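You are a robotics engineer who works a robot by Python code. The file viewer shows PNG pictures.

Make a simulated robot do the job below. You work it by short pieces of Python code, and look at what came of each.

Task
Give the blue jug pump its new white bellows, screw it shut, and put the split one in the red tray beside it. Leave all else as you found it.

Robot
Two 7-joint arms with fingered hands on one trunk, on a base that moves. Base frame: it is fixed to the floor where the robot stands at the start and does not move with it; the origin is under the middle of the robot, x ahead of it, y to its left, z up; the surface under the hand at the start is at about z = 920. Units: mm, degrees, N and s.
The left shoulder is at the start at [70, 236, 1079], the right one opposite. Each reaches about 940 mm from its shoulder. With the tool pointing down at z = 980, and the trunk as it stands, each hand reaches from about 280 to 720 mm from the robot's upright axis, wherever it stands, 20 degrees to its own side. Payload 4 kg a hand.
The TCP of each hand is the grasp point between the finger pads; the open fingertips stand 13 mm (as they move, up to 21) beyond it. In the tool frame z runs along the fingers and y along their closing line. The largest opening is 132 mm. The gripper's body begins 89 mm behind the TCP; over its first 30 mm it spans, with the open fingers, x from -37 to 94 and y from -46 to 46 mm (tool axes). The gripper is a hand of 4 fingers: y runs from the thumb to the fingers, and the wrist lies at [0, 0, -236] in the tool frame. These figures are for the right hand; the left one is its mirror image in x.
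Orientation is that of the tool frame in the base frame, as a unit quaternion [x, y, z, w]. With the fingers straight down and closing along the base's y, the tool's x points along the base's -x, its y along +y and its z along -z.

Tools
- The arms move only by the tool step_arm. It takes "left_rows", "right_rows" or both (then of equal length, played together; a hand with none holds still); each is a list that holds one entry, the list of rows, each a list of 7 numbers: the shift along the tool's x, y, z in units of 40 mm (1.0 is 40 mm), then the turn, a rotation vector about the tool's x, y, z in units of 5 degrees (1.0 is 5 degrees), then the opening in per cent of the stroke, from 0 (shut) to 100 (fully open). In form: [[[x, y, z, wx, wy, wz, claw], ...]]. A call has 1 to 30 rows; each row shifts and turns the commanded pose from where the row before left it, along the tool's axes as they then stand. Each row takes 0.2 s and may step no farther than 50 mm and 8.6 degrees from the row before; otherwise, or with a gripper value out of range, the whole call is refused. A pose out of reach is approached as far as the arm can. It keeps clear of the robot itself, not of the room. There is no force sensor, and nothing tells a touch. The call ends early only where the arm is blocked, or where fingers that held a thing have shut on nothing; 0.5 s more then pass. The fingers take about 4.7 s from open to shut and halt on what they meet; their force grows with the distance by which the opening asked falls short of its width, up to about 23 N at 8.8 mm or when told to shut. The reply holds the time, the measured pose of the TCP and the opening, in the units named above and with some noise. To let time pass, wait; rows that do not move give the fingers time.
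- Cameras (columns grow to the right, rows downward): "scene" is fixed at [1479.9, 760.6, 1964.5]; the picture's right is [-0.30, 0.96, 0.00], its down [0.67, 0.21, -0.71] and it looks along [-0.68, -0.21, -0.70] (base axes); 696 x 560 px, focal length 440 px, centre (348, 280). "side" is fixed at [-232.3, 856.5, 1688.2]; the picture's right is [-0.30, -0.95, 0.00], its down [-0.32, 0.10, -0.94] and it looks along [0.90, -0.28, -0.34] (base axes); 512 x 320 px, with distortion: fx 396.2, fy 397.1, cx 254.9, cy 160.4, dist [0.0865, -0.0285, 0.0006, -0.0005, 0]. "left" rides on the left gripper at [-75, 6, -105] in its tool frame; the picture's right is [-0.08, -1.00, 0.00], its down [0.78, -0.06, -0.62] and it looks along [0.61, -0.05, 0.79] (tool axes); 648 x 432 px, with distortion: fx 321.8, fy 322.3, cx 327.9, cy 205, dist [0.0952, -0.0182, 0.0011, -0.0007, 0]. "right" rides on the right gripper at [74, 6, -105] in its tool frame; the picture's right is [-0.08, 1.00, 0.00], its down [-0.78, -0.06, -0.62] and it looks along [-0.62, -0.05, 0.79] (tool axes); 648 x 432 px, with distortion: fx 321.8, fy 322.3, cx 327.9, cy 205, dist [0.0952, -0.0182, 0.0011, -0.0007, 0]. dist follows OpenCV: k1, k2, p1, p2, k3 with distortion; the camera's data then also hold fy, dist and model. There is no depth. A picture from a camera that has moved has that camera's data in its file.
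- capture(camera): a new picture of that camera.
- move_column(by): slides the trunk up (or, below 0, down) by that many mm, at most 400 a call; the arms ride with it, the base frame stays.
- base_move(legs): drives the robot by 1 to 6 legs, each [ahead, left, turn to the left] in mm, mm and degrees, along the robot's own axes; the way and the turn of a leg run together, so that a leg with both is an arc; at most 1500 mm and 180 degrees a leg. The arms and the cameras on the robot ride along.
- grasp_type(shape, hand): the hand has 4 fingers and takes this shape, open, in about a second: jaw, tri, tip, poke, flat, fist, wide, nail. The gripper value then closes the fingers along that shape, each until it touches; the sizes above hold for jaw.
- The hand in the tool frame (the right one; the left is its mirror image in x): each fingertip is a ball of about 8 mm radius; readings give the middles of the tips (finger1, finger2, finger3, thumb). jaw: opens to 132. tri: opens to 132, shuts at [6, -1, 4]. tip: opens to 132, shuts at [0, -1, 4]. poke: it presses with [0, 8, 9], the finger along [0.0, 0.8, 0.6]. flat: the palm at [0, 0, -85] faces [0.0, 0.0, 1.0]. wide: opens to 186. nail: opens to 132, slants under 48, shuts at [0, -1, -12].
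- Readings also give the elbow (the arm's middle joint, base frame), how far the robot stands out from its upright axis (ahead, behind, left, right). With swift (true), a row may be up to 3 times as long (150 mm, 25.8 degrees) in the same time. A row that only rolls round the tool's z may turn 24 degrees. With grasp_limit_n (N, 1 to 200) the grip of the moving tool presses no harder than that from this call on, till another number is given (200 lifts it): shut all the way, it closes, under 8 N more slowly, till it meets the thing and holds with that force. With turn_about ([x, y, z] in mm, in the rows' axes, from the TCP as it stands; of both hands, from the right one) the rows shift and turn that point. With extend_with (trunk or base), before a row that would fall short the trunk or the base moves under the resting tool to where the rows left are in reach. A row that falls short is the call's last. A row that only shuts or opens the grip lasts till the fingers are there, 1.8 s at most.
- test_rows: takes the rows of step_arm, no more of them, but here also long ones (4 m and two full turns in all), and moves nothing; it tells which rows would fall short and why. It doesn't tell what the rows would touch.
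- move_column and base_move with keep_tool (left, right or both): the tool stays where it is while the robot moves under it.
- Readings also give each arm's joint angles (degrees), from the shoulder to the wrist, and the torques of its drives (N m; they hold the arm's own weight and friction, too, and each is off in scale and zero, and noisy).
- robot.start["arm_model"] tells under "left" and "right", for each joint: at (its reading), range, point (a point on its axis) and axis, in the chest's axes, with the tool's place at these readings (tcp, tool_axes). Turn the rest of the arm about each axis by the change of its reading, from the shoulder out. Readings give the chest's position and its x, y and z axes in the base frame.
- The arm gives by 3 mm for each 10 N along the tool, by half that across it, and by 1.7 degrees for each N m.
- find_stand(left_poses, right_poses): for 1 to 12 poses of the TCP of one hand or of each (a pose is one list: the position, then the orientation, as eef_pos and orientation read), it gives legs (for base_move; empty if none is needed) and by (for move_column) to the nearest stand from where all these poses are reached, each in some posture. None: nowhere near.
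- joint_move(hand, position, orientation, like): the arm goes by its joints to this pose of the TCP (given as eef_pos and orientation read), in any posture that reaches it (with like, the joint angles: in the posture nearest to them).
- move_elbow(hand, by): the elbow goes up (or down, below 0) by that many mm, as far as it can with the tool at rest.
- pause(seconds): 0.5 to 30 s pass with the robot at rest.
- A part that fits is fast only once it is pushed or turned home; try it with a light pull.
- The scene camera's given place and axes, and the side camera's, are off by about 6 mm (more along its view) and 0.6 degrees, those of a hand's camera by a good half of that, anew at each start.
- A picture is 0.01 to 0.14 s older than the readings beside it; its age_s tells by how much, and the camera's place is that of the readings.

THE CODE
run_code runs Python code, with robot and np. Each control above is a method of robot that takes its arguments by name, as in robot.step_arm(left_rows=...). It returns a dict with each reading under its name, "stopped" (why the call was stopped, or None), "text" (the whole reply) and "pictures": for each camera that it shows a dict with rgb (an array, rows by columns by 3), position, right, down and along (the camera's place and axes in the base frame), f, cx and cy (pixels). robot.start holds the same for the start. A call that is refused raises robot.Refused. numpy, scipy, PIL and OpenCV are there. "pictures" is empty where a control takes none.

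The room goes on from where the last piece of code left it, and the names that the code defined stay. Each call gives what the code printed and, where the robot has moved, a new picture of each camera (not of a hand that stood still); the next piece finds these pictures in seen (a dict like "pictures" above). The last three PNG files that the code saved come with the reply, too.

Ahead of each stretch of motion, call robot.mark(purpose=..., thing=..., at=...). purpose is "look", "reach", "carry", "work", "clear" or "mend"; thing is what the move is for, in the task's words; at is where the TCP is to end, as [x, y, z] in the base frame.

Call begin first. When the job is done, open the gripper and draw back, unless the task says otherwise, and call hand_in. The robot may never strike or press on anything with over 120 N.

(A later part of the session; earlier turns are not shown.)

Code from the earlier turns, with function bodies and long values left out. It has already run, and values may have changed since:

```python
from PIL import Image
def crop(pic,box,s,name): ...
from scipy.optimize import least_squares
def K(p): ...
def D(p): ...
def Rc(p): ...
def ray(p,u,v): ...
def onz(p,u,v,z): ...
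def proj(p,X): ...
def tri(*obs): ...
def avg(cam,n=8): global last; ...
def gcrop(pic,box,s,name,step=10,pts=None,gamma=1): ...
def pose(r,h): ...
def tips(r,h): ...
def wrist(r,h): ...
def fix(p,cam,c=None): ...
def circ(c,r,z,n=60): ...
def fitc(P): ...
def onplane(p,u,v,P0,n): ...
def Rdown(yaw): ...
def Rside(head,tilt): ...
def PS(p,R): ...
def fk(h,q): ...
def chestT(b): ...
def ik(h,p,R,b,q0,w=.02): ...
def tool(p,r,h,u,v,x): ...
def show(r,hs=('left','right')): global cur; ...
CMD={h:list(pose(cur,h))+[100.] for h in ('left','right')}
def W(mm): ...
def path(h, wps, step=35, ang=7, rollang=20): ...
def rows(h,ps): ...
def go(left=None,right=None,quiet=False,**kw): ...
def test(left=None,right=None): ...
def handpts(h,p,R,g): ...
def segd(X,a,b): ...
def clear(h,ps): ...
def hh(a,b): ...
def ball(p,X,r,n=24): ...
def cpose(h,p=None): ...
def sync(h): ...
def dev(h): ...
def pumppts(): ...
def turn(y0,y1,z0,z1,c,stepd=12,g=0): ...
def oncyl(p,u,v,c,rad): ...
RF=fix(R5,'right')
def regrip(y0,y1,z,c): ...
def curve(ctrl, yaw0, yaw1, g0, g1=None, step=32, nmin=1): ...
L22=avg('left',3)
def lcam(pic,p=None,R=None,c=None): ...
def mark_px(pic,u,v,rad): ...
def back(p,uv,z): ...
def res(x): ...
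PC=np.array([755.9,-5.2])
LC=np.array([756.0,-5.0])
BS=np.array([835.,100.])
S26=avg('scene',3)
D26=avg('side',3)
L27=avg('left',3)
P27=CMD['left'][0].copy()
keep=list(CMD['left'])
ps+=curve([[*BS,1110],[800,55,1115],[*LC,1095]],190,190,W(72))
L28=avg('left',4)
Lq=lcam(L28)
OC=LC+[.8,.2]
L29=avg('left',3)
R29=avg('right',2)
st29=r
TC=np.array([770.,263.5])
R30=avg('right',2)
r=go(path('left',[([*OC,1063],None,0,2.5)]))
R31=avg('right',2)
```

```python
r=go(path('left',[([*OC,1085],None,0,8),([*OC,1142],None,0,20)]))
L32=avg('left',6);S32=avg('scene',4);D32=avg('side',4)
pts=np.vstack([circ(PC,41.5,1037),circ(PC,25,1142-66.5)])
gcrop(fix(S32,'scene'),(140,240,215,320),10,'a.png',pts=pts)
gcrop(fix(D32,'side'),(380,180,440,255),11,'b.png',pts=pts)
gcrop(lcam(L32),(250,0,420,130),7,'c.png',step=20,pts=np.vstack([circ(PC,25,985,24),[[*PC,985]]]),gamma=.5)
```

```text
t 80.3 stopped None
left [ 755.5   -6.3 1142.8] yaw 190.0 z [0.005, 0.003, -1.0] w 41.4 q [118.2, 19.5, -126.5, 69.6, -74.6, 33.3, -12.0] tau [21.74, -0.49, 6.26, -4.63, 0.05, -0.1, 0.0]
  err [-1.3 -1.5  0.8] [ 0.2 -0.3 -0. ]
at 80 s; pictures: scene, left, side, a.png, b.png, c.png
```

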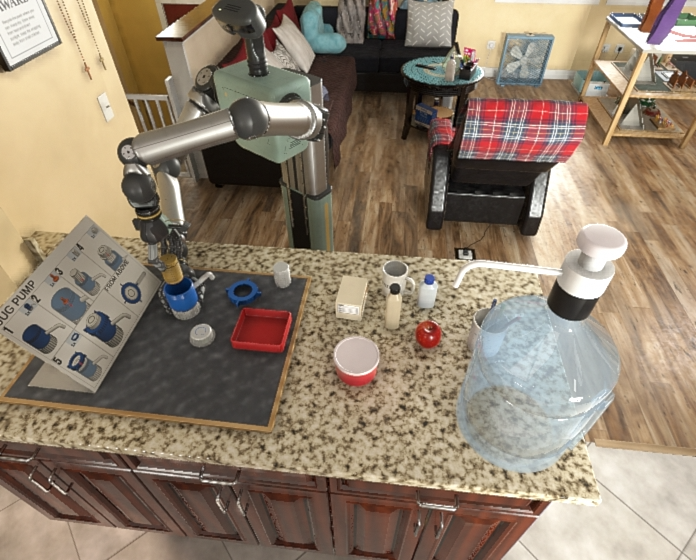

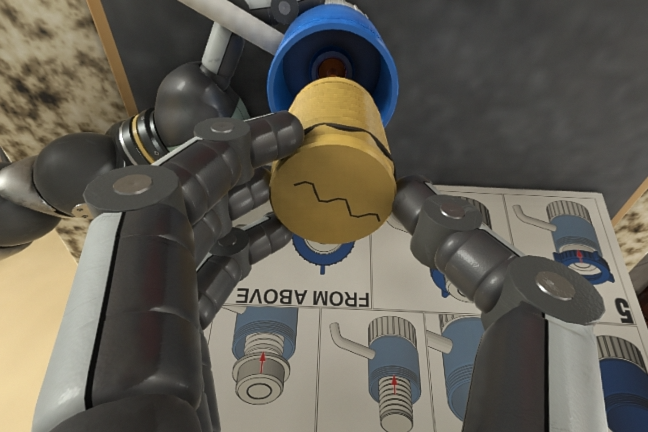

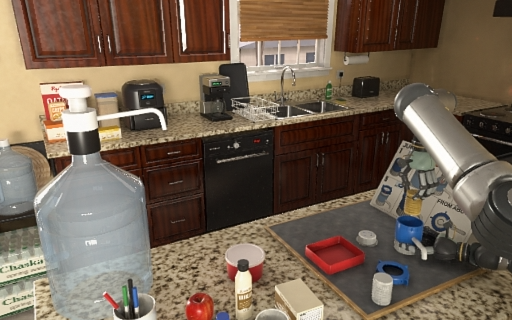

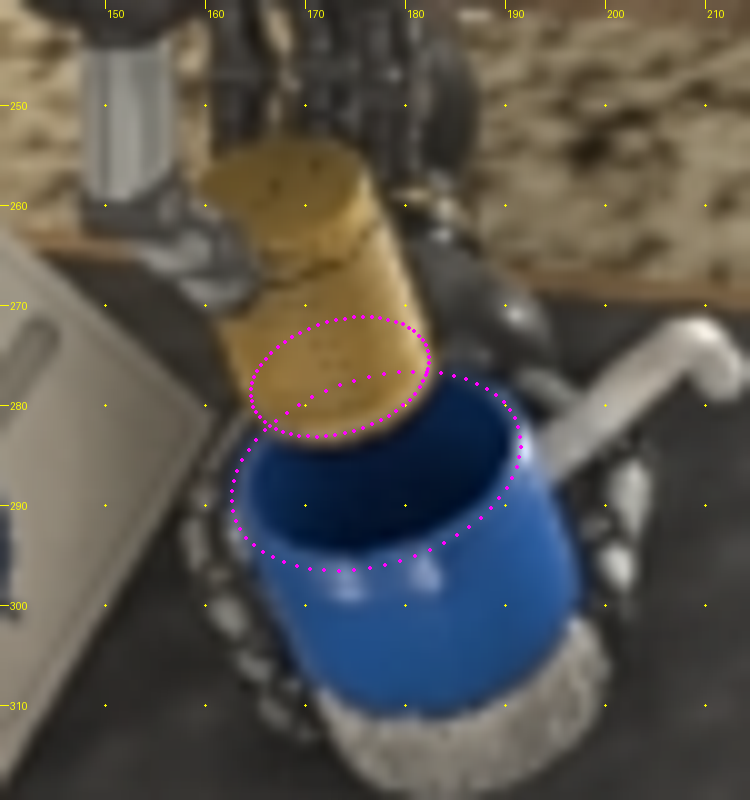

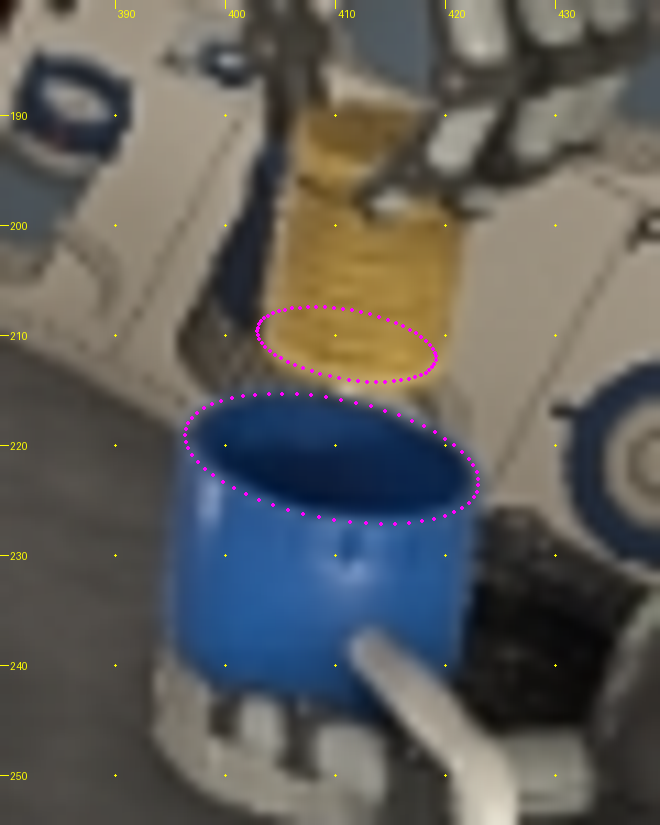

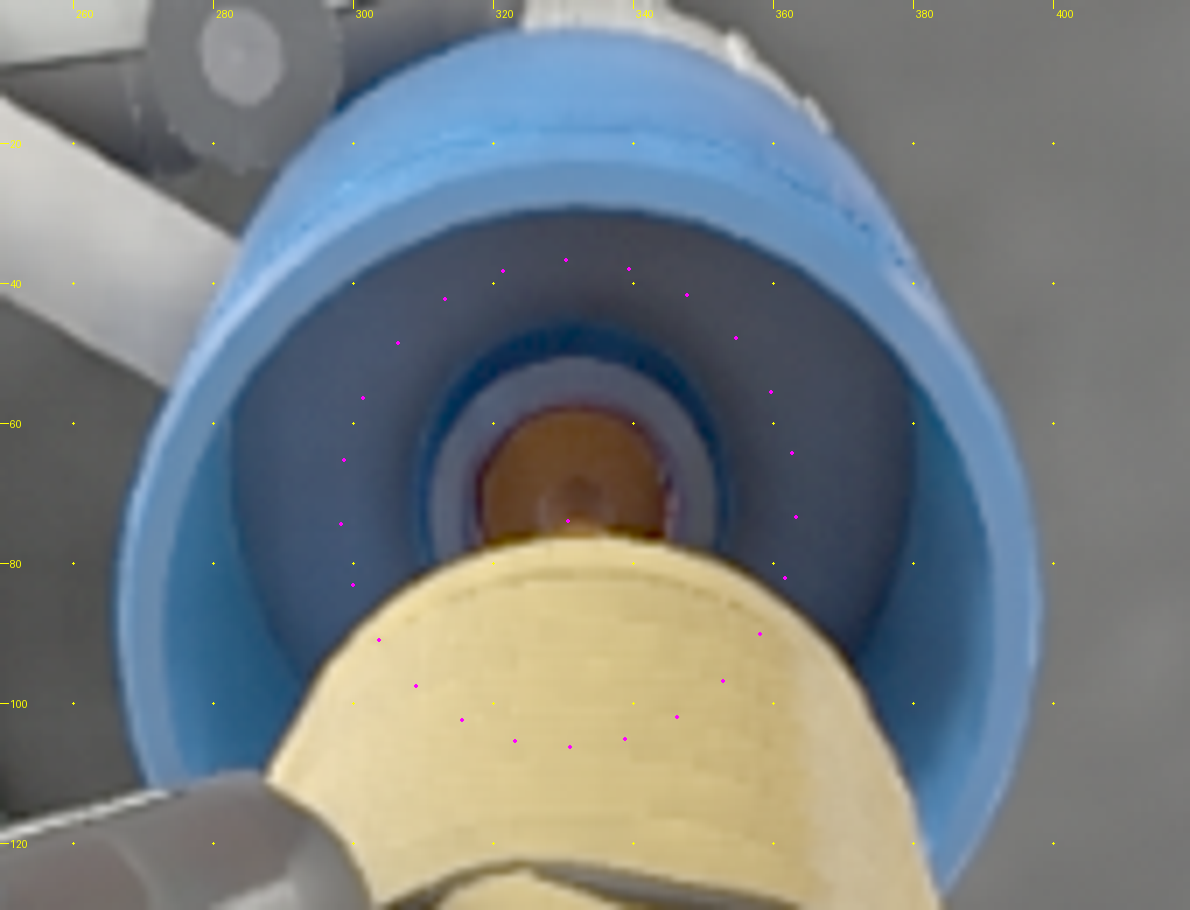

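```python
Lq=lcam(L32)
print('bore',fitc(back(Lq,[(332,29),(272.7,86),(391.5,86),(290,47),(375,48.5),(385,112),(276,105)],1037.3)))
for z in (975,980,985,990): print(z,'floor',fitc(back(Lq,[(282.3,65),(380.3,65),(293.5,96),(370,94.5),(283,57),(379.5,57)],z)),'spigot',fitc(back(Lq,[(332,50.3),(311,71),(352,71),(317,56.5),(346.5,56.5)],z)))
ps=curve([[765,170,1142],[*TC,1130],[*TC,1035]],190,190,0,step=38)
ps+=[(np.r_[TC,z],Rdown(190),0) for z in (1019,1010,1006)]
r=go(ps);dev('left')
R33=avg('right',2);L33=avg('left',2);S33=avg('scene',3);D33=avg('side',3)
gcrop(fix(S33,'scene'),(225,290,300,360),10,'a.png',pts=circ(TC,25,936))
gcrop(fix(D33,'side'),(300,215,370,280),11,'b.png',pts=circ(TC,25,936))
```

```text
bore (array([755.7,  -3.4,  37.3]), np.float64(0.663120056381544))
975 floor (array([756.2,  -3.8,  38.3]), np.float64(0.2605261668996661)) spigot (array([757.2,  -7.1,  16.4]), np.float64(0.1594583950366797))
980 floor (array([755.8,  -2.5,  37.6]), np.float64(0.255700168257853)) spigot (array([756.8,  -5.8,  16.1]), np.float64(0.15650458974034365))
985 floor (array([755.3,  -1.1,  36.9]), np.float64(0.2508741686340059)) spigot (array([756.4,  -4.4,  15.8]), np.float64(0.15355078494292407))
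990 floor (array([754.9,   0.2,  36.1]), np.float64(0.24604824478496568)) spigot (array([756. ,  -3. ,  15.5]), np.float64(0.15059698381021214))
t 83.0 stopped None
left [ 771.1  264.8 1007.4] yaw 190.0 z [0.005, 0.003, -1.0] w 41.1 q [110.0, 54.6, -128.5, 80.2, -69.9, 14.5, -33.7] tau [17.16, -4.74, 7.44, -2.63, 0.27, 0.03, 0.01]
  err [1.1 1.3 1.4] [ 0.2 -0.3 -0. ]
dev left [ 770.4  262.5 1006.3] [ 0.4 -1.   0.3] [ 0.1 -0.3 -0. ]
at 83 s; pictures: scene, left, side, a.png, b.png
```

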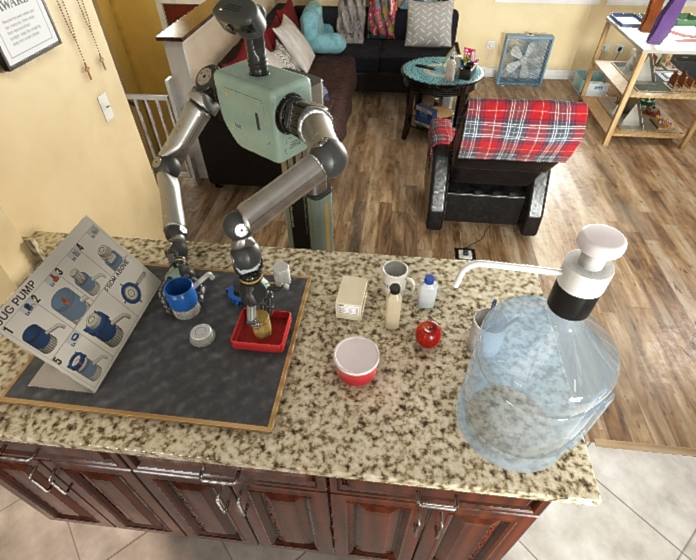

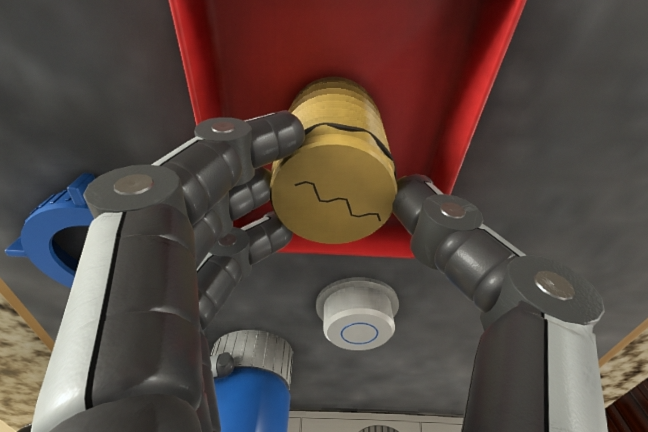

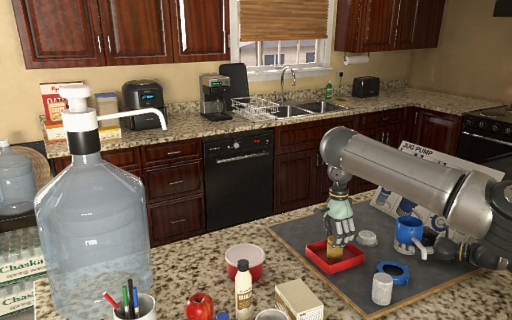

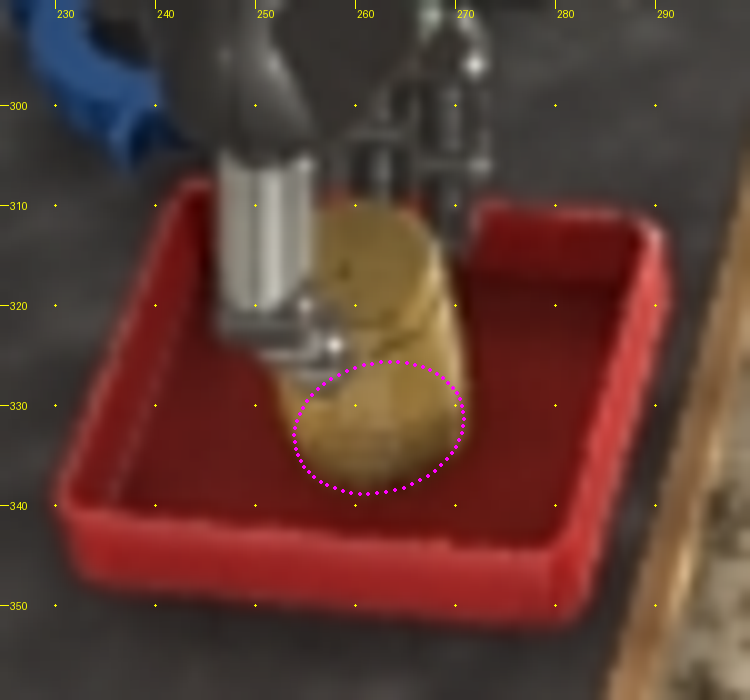

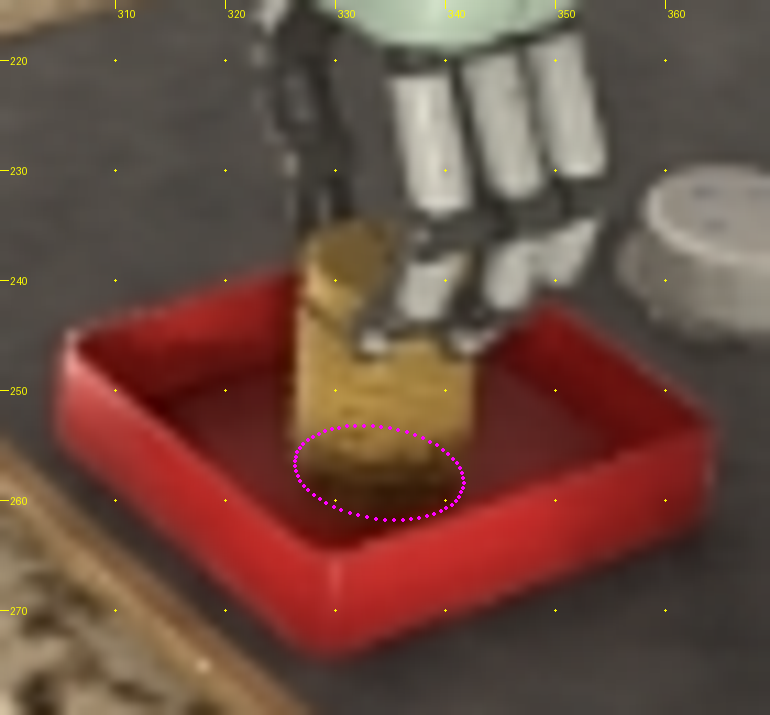

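```python
def fz(r,r0,h='left'):
    q=r[h+'_joint angles'];J=np.array([(fk(h,np.array(q)+np.eye(7)[i]*.1)[0]-fk(h,q)[0])/np.radians(.1)/1000 for i in range(7)])
    dt=np.array(r[h+'_joint torques'])-np.array(r0[h+'_joint torques'])
    F=-np.linalg.lstsq(J,dt,rcond=None)[0]; return np.array(r['chest axes']).T@F
r0=r
for z in (1004,1002.5,1001):
    r=go([(np.r_[TC,z],Rdown(190),0)]);F=fz(r,r0);print(z,'force on hand',F)
    if F[2]>1.8: break
```

```text
t 83.4 stopped None
left [ 771.   264.3 1006.9] yaw 190.0 z [0.007, -0.001, -1.0] w 41.1 q [109.9, 54.6, -128.5, 80.2, -69.8, 14.4, -33.7] tau [15.0, -4.12, 6.73, -1.9, 0.27, 0.13, 0.01]
  err [1.  0.8 2.9] [-0.  -0.4 -0. ]
1004 force on hand [0.7 0.3 3.8]
at 83 s; pictures: scene, side
```

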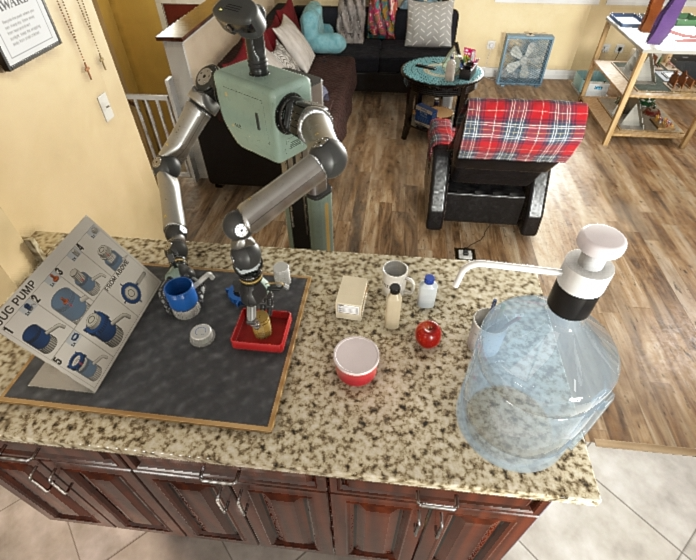

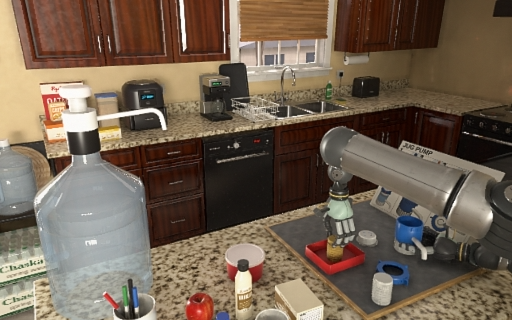

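```python
robot.mark(purpose='clear',thing='split bellows',at=[*TC,1040])
r=go([(np.r_[TC,1004],Rdown(190),W(70))]);print(r['left_fingertips'])
assert min(t[1] for t in r['left_fingertips'][:3])>36
BN=np.array([553.3,234.4])
robot.mark(purpose='reach',thing='new white bellows',at=[*BN,1001])
ps=[(np.r_[TC,1016],Rdown(190),W(70)),(np.r_[TC,1034],Rdown(190),W(70))]
keep=list(CMD['left']);CMD['left']=list(ps[-1])
ps+=curve([[760,262,1070],[590,240,1070],[*BN,1042]],190,190,W(70),step=36);CMD['left']=keep
r=go(ps);dev('left')
L34=avg('left',4);P34=CMD['left'][0].copy()
gcrop(lcam(L34),(220,0,460,230),4.5,'b.png',step=20,pts=np.vstack([circ(BN,24,1005),circ(BN,25,933)]))
```

```text
t 85.0 stopped None
left [ 768.6  263.9 1004.8] yaw 189.8 z [0.007, 0.002, -1.0] w 69.8 q [109.8, 54.6, -128.5, 80.3, -69.6, 14.4, -33.6] tau [18.29, -3.34, 7.23, -2.25, 0.18, -0.01, -0.03]
  err [-1.4  0.4  0.8] [ 0.1 -0.4 -0.2]
[[-22.6, 41.9, 6.2], [0.2, 44.3, 5.9], [23.7, 40.8, 4.2], [0.1, -44.0, 4.4]]
t 87.4 stopped None
left [ 552.4  235.7 1039.1] yaw 189.8 z [0.007, 0.002, -1.0] w 69.5 q [122.3, 74.6, -125.2, 132.7, -81.6, 2.8, -2.4] tau [10.5, -5.7, 7.19, -0.95, 0.15, 0.07, 0.02]
  err [-0.9  1.3 -2.9] [ 0.1 -0.4 -0.2]
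dev left [ 552.9  234.3 1037.8] [-0.4 -0.1 -4.2] [ 0.1 -0.4 -0. ]
at 87 s; pictures: scene, left, side, b.png
```

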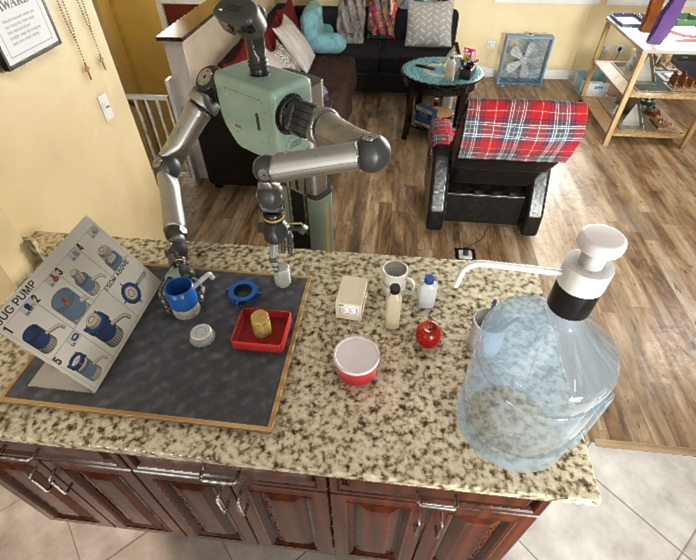

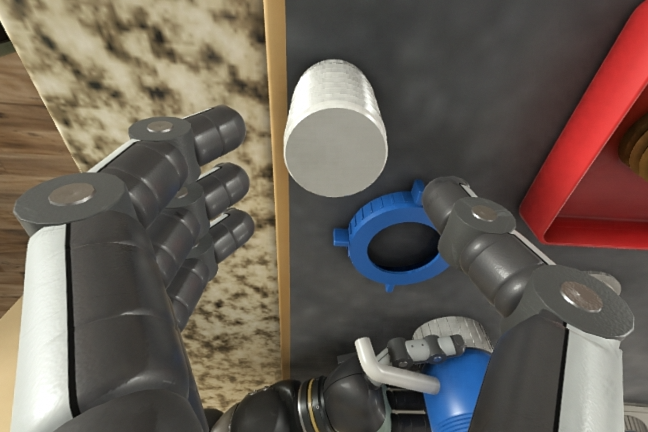

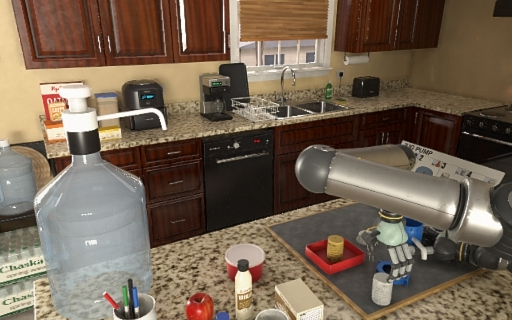

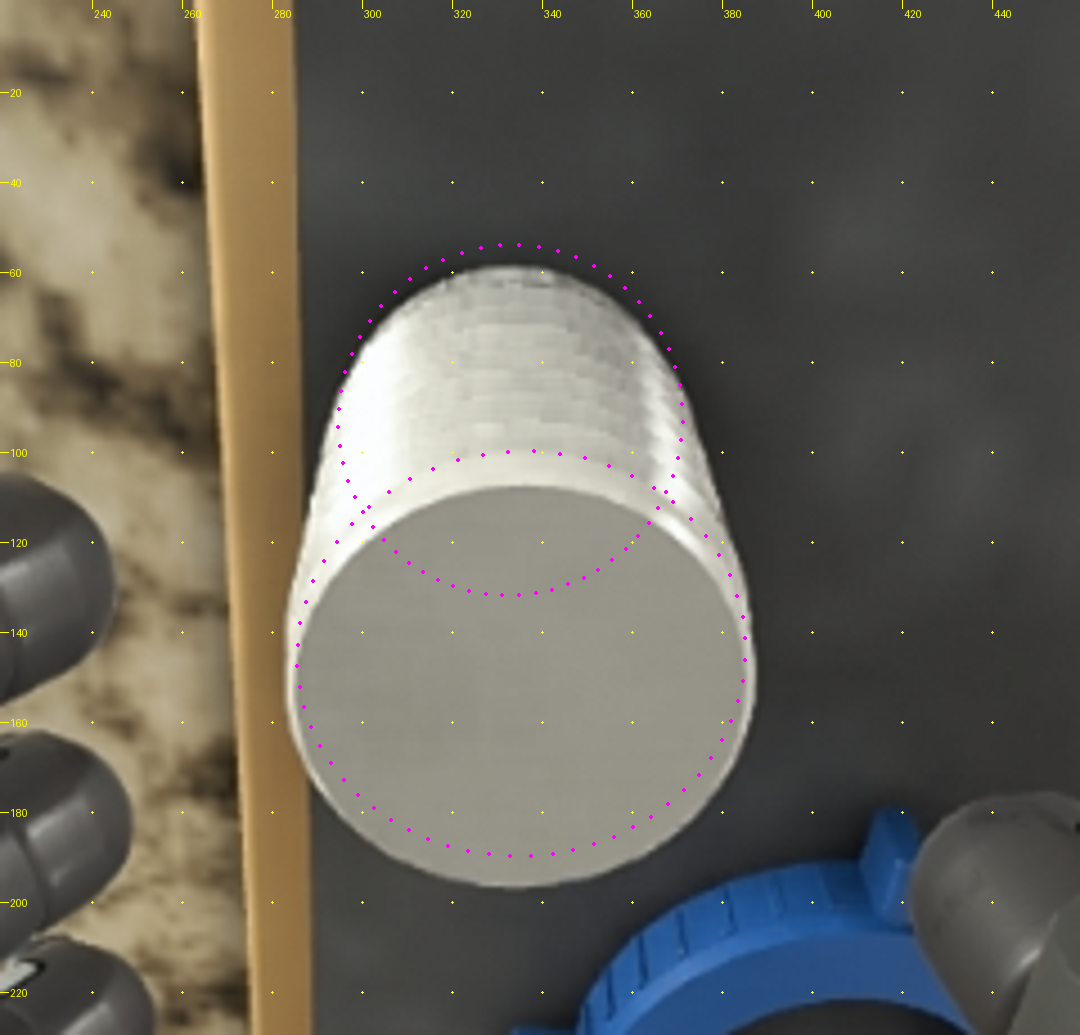

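```python
print(cur['chest position'],cur['right_eef_pos'],cur['right_joint torques'],cur['trunk travel left (down, up)'])
def fkw(r,h='left'):
    t,R,_=fk(h,r[h+'_joint angles']); return np.array(r['chest position'])+np.array(r['chest axes']).T@t
print(fkw(cur),cur['left_eef_pos'],fkw(st29),st29['left_eef_pos'])
Lq=lcam(L34,[552.8,234.8,1037.7])
for z in (1003,1005,1007): print(fitc(back(Lq,[(336,107.3),(285.3,152),(384.8,152),(335,196.5),(300,185),(370,185),(300,122),(370,121)],z)))
```

```text
[79.0, 40.6, 1346.5] [755.6, -3.7, 967.8] [16.24, -3.2, 7.75, 7.07, 1.69, 0.3, 0.06] [-828.0, 112.0]
[ 550.6  235.3 1040. ] [552.4, 235.7, 1039.1] [ 753.6   -3.9 1053.7] [754.7, -4.3, 1051.9]
(array([553.5, 231.9,  24.1]), np.float64(0.46226455166192437))
(array([553.1, 233. ,  23.8]), np.float64(0.45554384537545545))
(array([552.8, 234.1,  23.4]), np.float64(0.4488231390741255))
at 87 s; pictures: none, as the robot has not moved
```

```python
BN=np.array([553.6,232.6])
r=go(path('left',[([*BN,1016],None,W(66),14),([*BN,1005],None,W(66),11)]));dev('left');print(fkw(r))
L35=avg('left',3)
Image.fromarray(np.hstack([L29['rgb'][40:270,230:440],L35['rgb'][40:270,230:440]])).resize((1260,690),Image.BICUBIC).save('a.png')
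```

```text
t 88.6 stopped None
left [ 551.6  232.3 1003.7] yaw 189.8 z [0.007, 0.002, -1.0] w 65.4 q [116.6, 73.6, -126.9, 131.0, -76.7, -2.3, -3.3] tau [11.03, -4.33, 7.31, 0.33, -0.01, 0.04, -0.05]
  err [-2.  -0.3 -1.3] [ 0.1 -0.4 -0.2]
dev left [ 553.8  230.6 1003.1] [ 0.2 -2.  -1.9] [ 0.1 -0.3 -0.1]
[ 550.   233.4 1004.2]
at 89 s; pictures: scene, left, side, a.png
```

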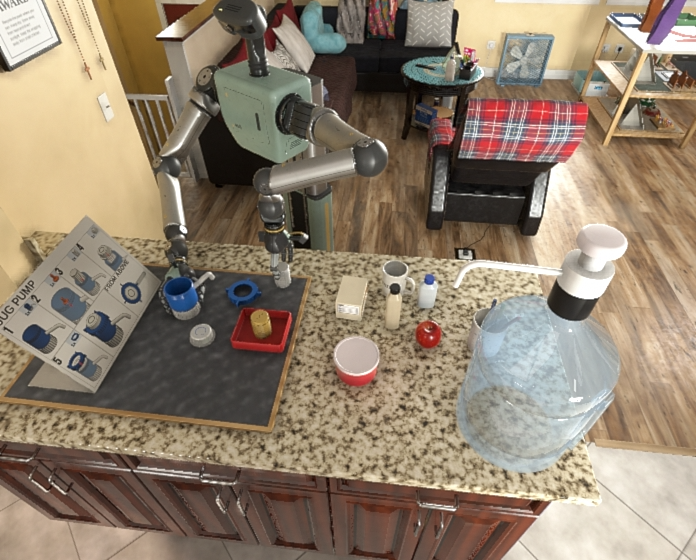

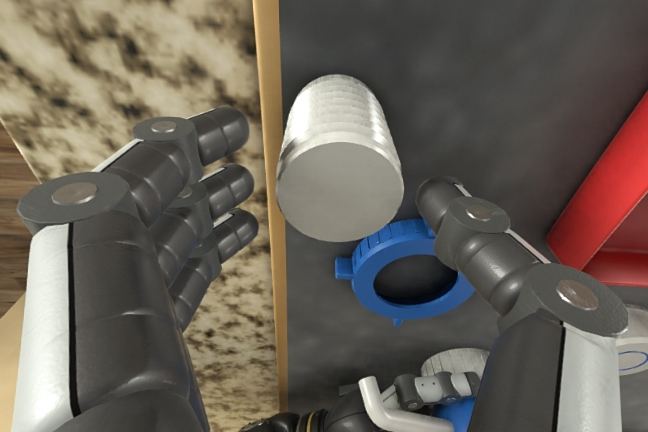

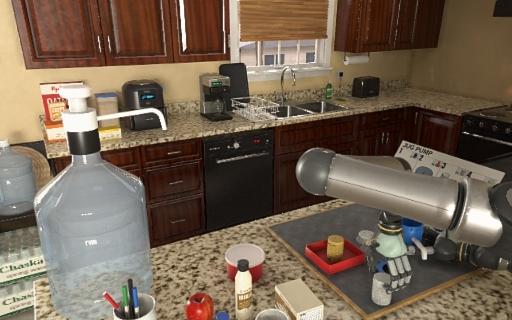

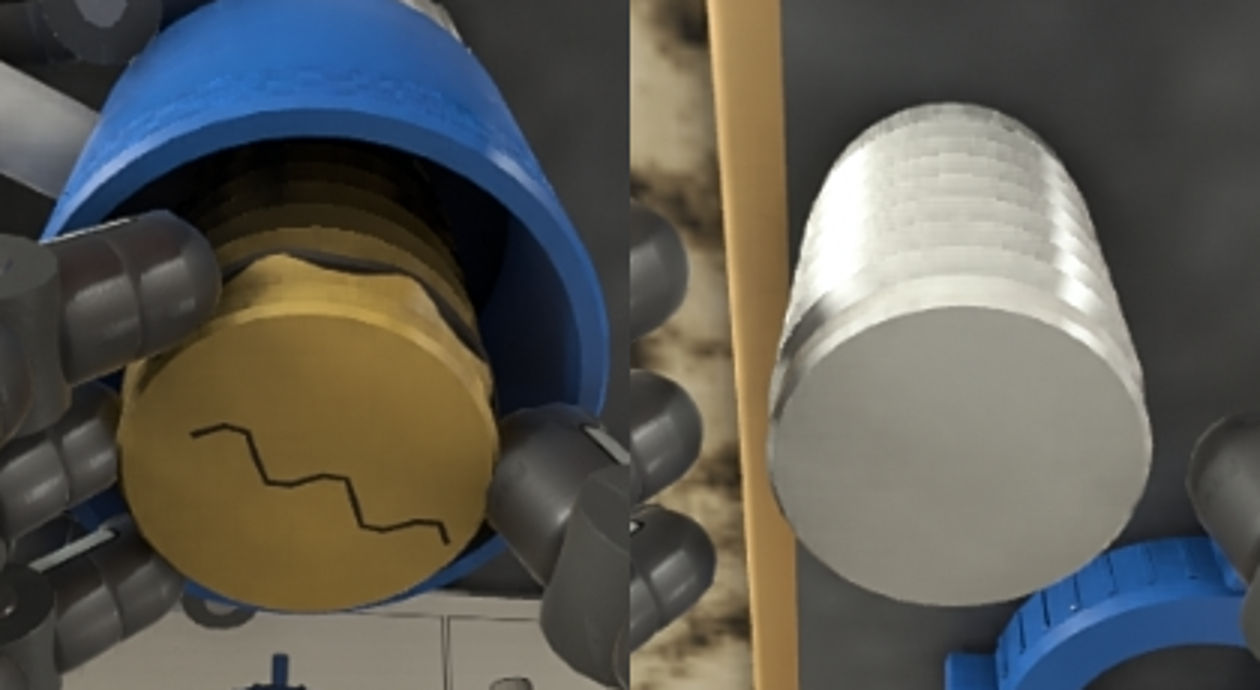

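```python
r=go(path('left',[(None,None,0)]));print(r['left_fingertips'])
L36=avg('left',3)
robot.mark(purpose='carry',thing='new white bellows',at=[*LC,1052])
ps=[(np.r_[BN,1016],Rdown(190),0)]
keep=list(CMD['left']);CMD['left']=list(ps[-1])
ps+=curve([[580,215,1110],[680,90,1150],[*LC,1135]],190,190,0,step=33);CMD['left']=keep
print([(round(np.linalg.norm(a[0][:2]-PC)),round(a[0][2]-72)) for a in ps])
r=go(ps);dev('left');print(r['left_fingertips'],fkw(r))
L37=avg('left',5);S37=avg('scene',4);D37=avg('side',4);R37=avg('right',2)
Image.fromarray(np.hstack([L32['rgb'][0:270,230:440],L37['rgb'][0:270,230:440]])).resize((1470,945),Image.BICUBIC).save('a.png')
pts=np.vstack([circ(PC,41.5,1037),circ(PC,25,1135-71)])
gcrop(fix(S37,'scene'),(140,240,215,320),10,'b.png',pts=pts)
gcrop(fix(D37,'side'),(380,180,440,255),11,'c.png',pts=pts)
```

```text
t 91.3 stopped None
left [ 551.7  232.3 1003.8] yaw 189.8 z [0.007, 0.002, -1.0] w 38.7 q [116.6, 73.6, -126.9, 131.0, -76.7, -2.3, -3.4] tau [10.39, -4.83, 7.58, 0.33, 0.11, 0.0, -0.04]
  err [-1.9 -0.3 -1.2] [ 0.1 -0.4 -0.2]
[[-22.9, 20.8, 6.8], [0.6, 29.5, 5.1], [23.6, 19.3, 4.9], [0.0, -33.6, 3.0]]
[(312, 944), (298, 973), (276, 997), (251, 1016), (222, 1032), (192, 1044), (161, 1053), (129, 1060), (97, 1064), (65, 1066), (32, 1066), (0, 1063)]
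t 94.4 stopped None
left [ 755.6   -3.8 1137.4] yaw 189.8 z [0.007, 0.002, -1.0] w 39.0 q [118.0, 20.0, -126.9, 70.6, -73.7, 32.9, -11.3] tau [22.28, -0.44, 6.13, -4.31, 0.22, -0.05, -0.04]
  err [-0.4  1.2  2.4] [ 0.1 -0.4 -0.2]
dev left [ 755.9   -5.6 1136.1] [-0.1 -0.6  1.1] [ 0.  -0.2 -0.1]
[[-22.9, 20.8, 6.8], [0.6, 29.5, 5.1], [23.6, 19.3, 4.9], [0.0, -33.6, 3.0]] [ 751.8   -1.8 1138.1]
at 94 s; pictures: scene, left, side, a.png, b.png, c.png
```

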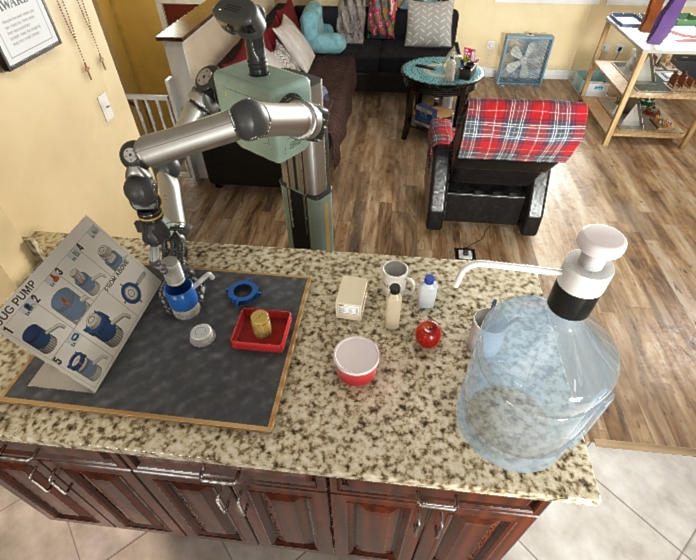

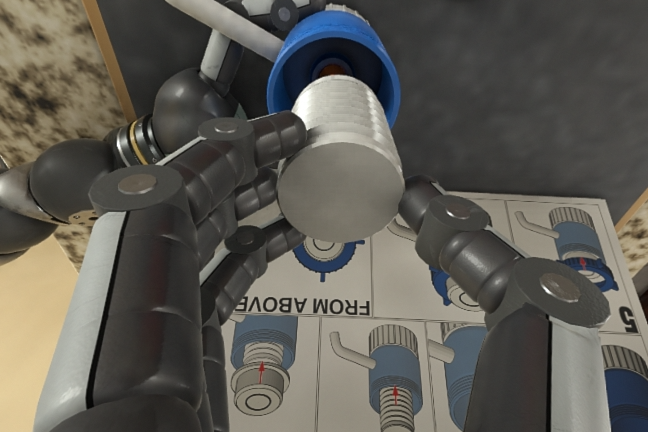

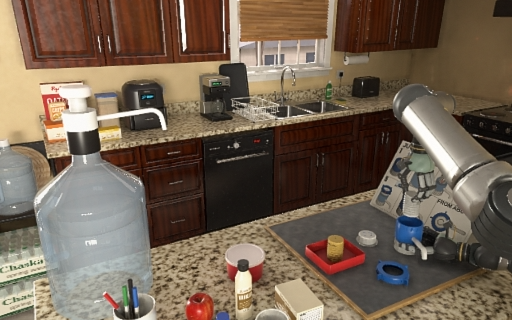

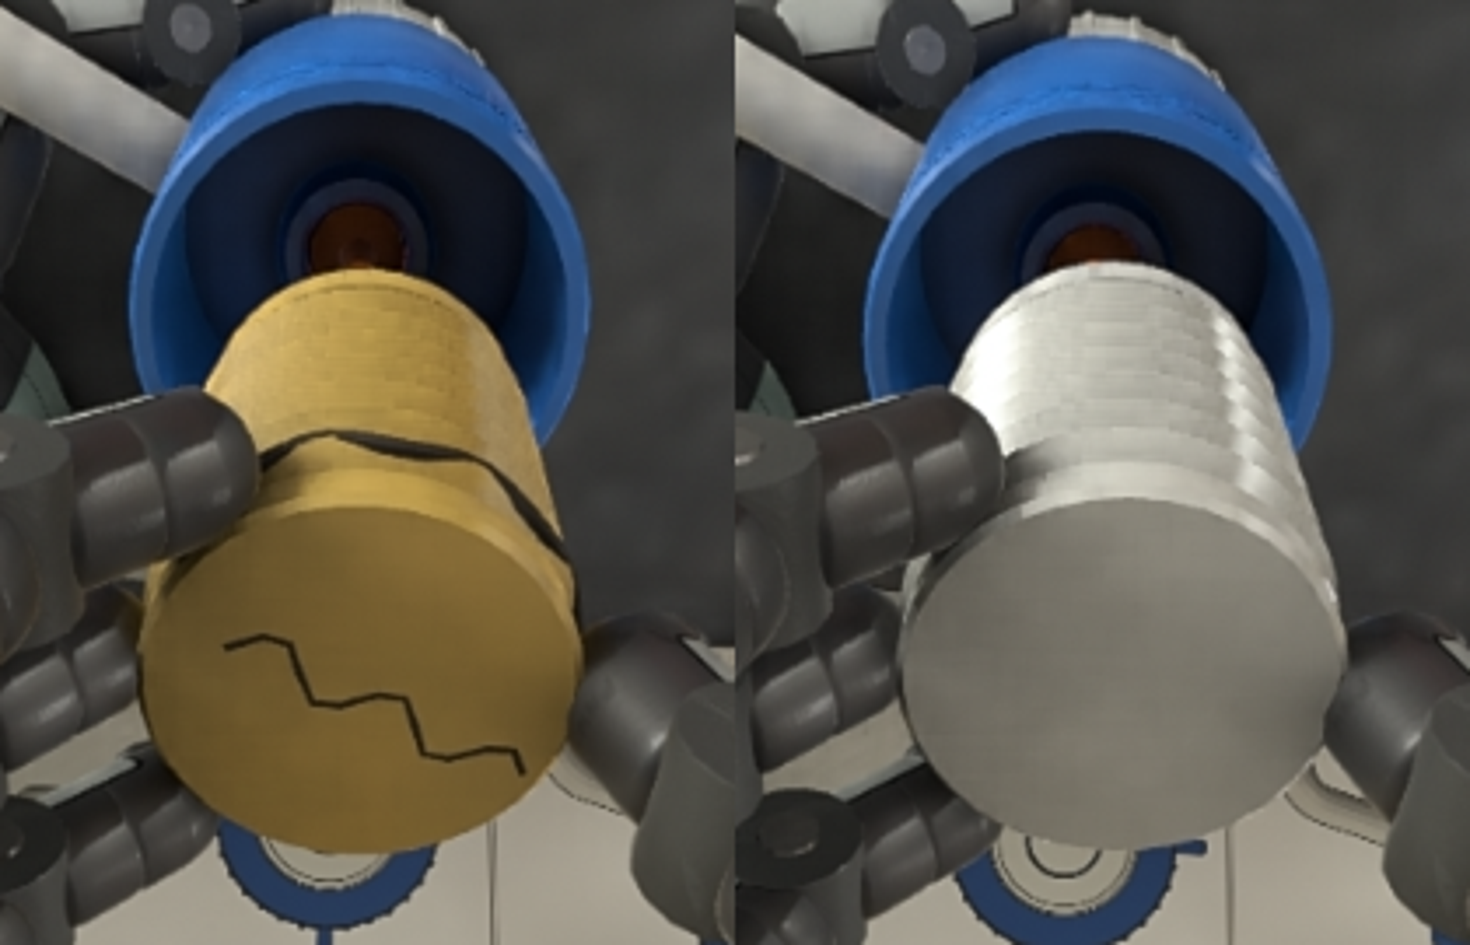

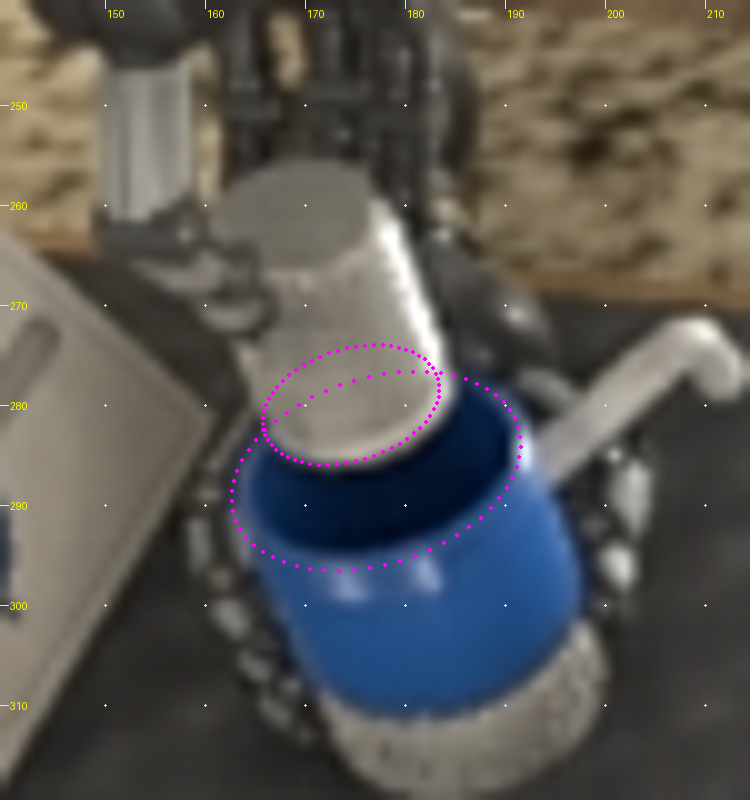

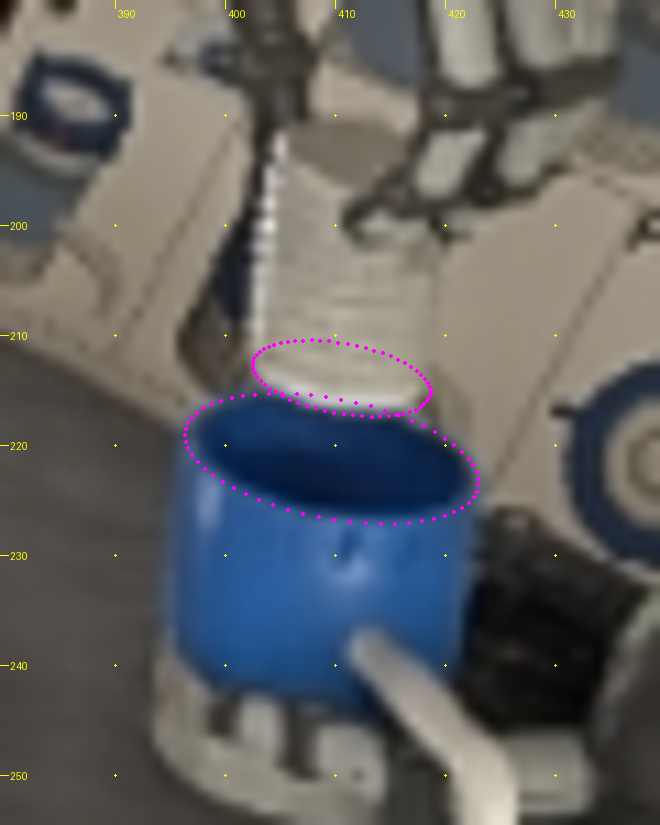

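```python
from scipy.ndimage import map_coordinates,gaussian_filter1d
def edgefit(p,c,rad,z,az,w=3,ch=(1,1,1),sign=0,fixr=False):
    g=(p['rgb'].astype(float)@np.array(ch,float));c=np.array(c,float)
    for it in range(2):
        Q=[]
        for a in np.radians(az):
            rr=np.arange(rad-w,rad+w+.01,.1);X=np.c_[c[0]+rr*np.cos(a),c[1]+rr*np.sin(a),np.full(len(rr),z)]
            uv=proj(p,X);v=map_coordinates(g,[uv[:,1],uv[:,0]],order=1);d=gaussian_filter1d(v,3,order=1)
            d=np.abs(d) if sign==0 else d*sign
            Q.append(X[np.argmax(d),:2])
        Q=np.array(Q)
        s=least_squares(lambda x:np.r_[np.linalg.norm(Q-x[:2],axis=1)-(rad if fixr else x[2]),1e-3*(x[2]-rad)],np.r_[c,rad],loss='cauchy',f_scale=.3)
        c=s.x[:2];rad=s.x[2];w=min(w,1.8)
    return np.round(s.x,2).tolist(),round(float(np.median(np.abs(s.fun))),2)
for nm,pic,p in (('old',L32,[*OC,1142]),('new',L37,[*LC,1135])):
    Lq=lcam(pic,p)
    print(nm,'bore',edgefit(Lq,PC,37.8,1037.3,np.arange(0,200,5),2.5,(0,0,1),1),'outer',edgefit(Lq,PC,41.5,1037.3,np.r_[-10:40:4,160:200:4],2.5,(-1,0,1),-1))
    print('   bottom',edgefit(Lq,PC,25,p[2]-68,np.arange(45,160,4),3,(1,1,0),-1,True),'top',edgefit(Lq,PC+([1.5,0] if nm=='new' else 0),23.8,p[2]+(3.5 if nm=='old' else 2.5),np.r_[50:150:5,235:330:5],2.5,(1,1,0),0))
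Lq=lcam(L29,[*OC,1051.5]);print('seated old: top',edgefit(Lq,PC,23.8,1055,np.r_[50:150:5,235:330:5],2.5,(1,1,0),0),'bore',edgefit(Lq,PC,37.8,1037.3,np.arange(20,150,5),2.5,(0,0,1),1))
```

```text
old bore ([756.06, -3.97, 37.87], 0.03) outer ([755.84, -3.53, 41.95], 0.01)
   bottom ([756.27, -5.49, 25.0], 0.02) top ([754.71, -5.39, 23.81], 0.15)
new bore ([756.14, -6.62, 37.83], 0.05) outer ([755.94, -6.32, 41.91], 0.01)
   bottom ([756.93, -4.34, 25.0], 0.01) top ([756.8, -4.77, 24.09], 0.1)
seated old: top ([754.55, -5.69, 24.02], 0.12) bore ([755.31, -5.87, 38.26], 0.0)
at 94 s; pictures: none, as the robot has not moved
```

```python
NC=LC+[-.7,-1.8]
r=go(path('left',[([*NC,1100],None,0,18),([*NC,1072],None,0,10)]));dev('left')
def rel():
    global Lx
    Lx=avg('left',4);Lq=lcam(Lx);z=CMD['left'][0][2]
    print('bore',edgefit(Lq,PC,37.85,1037.3,np.arange(15,150,5),2.5,(0,0,1),1),'outer',edgefit(Lq,PC,41.9,1037.3,np.r_[-5:30:3,150:170:3],2.5,(-1,0,1),-1))
    print('top',edgefit(Lq,CMD['left'][0][:2]+[.8,.2],24,z+2.7,np.r_[50:150:5,235:330:5],2,(1,1,0),0),'bottom',edgefit(Lq,PC,25,z-68,np.arange(55,150,4),3,(1,1,0),-1,True))
rel()
gcrop(lcam(Lx),(220,0,460,260),4,'b.png',step=20,gamma=.7)
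```

```text
t 95.7 stopped None
left [ 754.7   -8.6 1071.8] yaw 189.8 z [0.007, 0.002, -1.0] w 39.0 q [111.6, 20.6, -126.3, 71.3, -69.1, 27.5, -8.7] tau [22.42, -1.1, 6.75, -3.63, 0.18, -0.1, 0.04]
  err [-0.6 -1.8 -0.2] [ 0.1 -0.4 -0.2]
dev left [ 755.1   -9.3 1072. ] [-0.2 -2.5 -0. ] [-0.1 -0.3 -0. ]
bore ([755.56, -5.1, 38.11], 0.02) outer ([755.28, -4.28, 41.98], 0.08)
top ([756.05, -6.43, 24.05], 0.08) bottom ([756.36, -6.36, 25.0], 0.07)
at 96 s; pictures: scene, left, side, b.png
```

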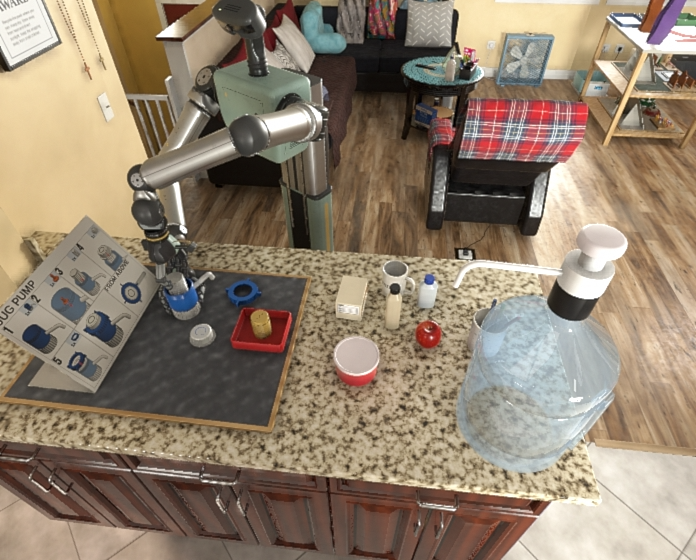

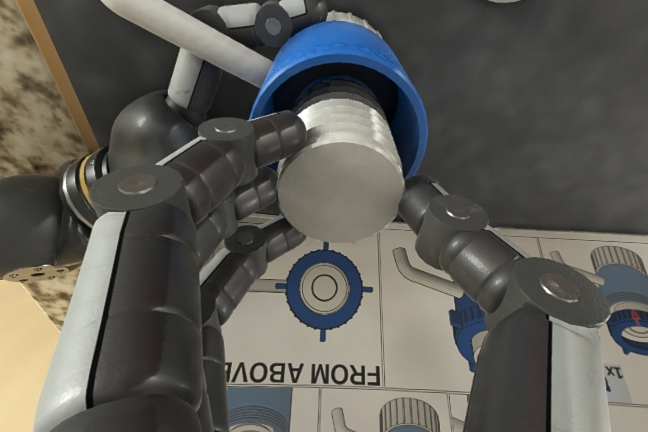

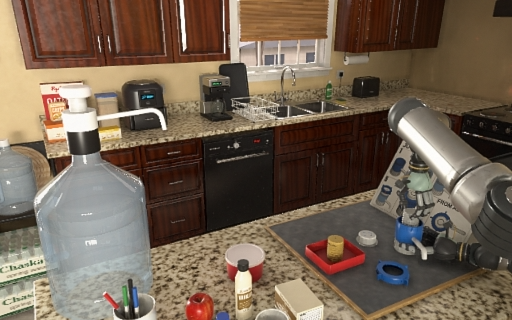

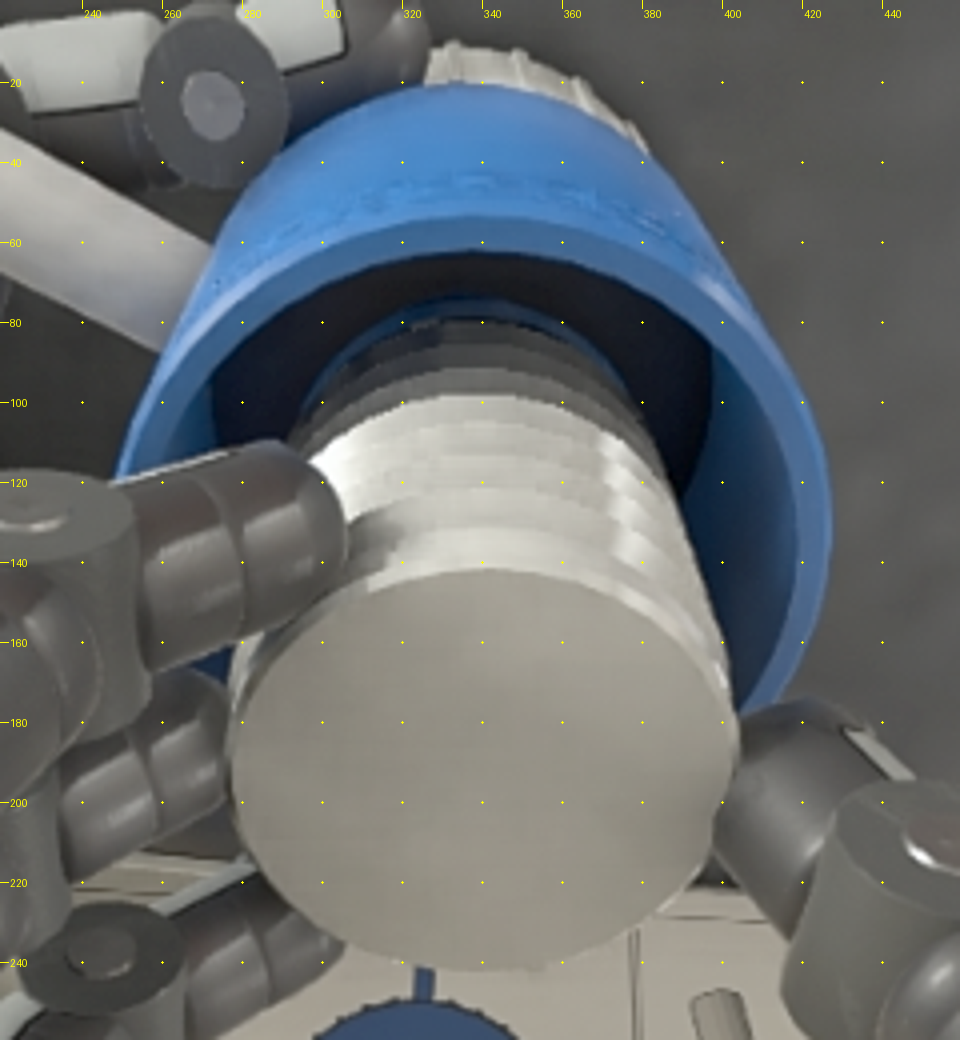

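```python
NC=NC+[-.6,1.2]
r0=cur
for z in (1058,1053):
    r=go(path('left',[([*NC,z],None,0,3.5 if z>1055 else 2)]));F=fz(r,r0);print(z,'force',F,'on right',fz(r,r0,'right'))
    if F[2]>3: break
rel()
R38=avg('right',2)
Image.fromarray(np.vstack([R29['rgb'][:150],R38['rgb'][:150]])).resize((1296,600),Image.BICUBIC).save('a.png')
```

```text
t 97.0 stopped None
left [ 752.8   -6.1 1059.1] yaw 189.8 z [0.007, 0.002, -1.0] w 38.4 q [110.3, 21.1, -126.2, 71.9, -68.2, 26.2, -8.3] tau [22.0, -0.19, 6.68, -3.47, 0.26, -0.14, 0.04]
  err [-1.9 -0.5  1.1] [ 0.1 -0.4 -0.2]
1058 force [-0.2 -0.7  0.5] on right [ 0.3 -0.2  0. ]
t 97.9 stopped None
left [ 752.4   -5.9 1054.1] yaw 189.8 z [0.007, 0.002, -1.0] w 38.4 q [109.8, 21.2, -126.2, 72.0, -67.8, 25.6, -8.1] tau [22.69, 0.18, 6.53, -3.81, 0.27, -0.13, -0.01]
  err [-2.3 -0.3  1.1] [ 0.1 -0.4 -0.2]
1053 force [-0.6 -1.3 -0.6] on right [-1.8 -1.   0.7]
bore ([756.34, -5.54, 38.13], 0.01) outer ([755.71, -5.39, 42.48], 0.15)
top ([755.7, -5.29, 23.94], 0.14) bottom ([757.38, -5.26, 25.0], 0.49)
at 98 s; pictures: scene, left, side, a.png
```

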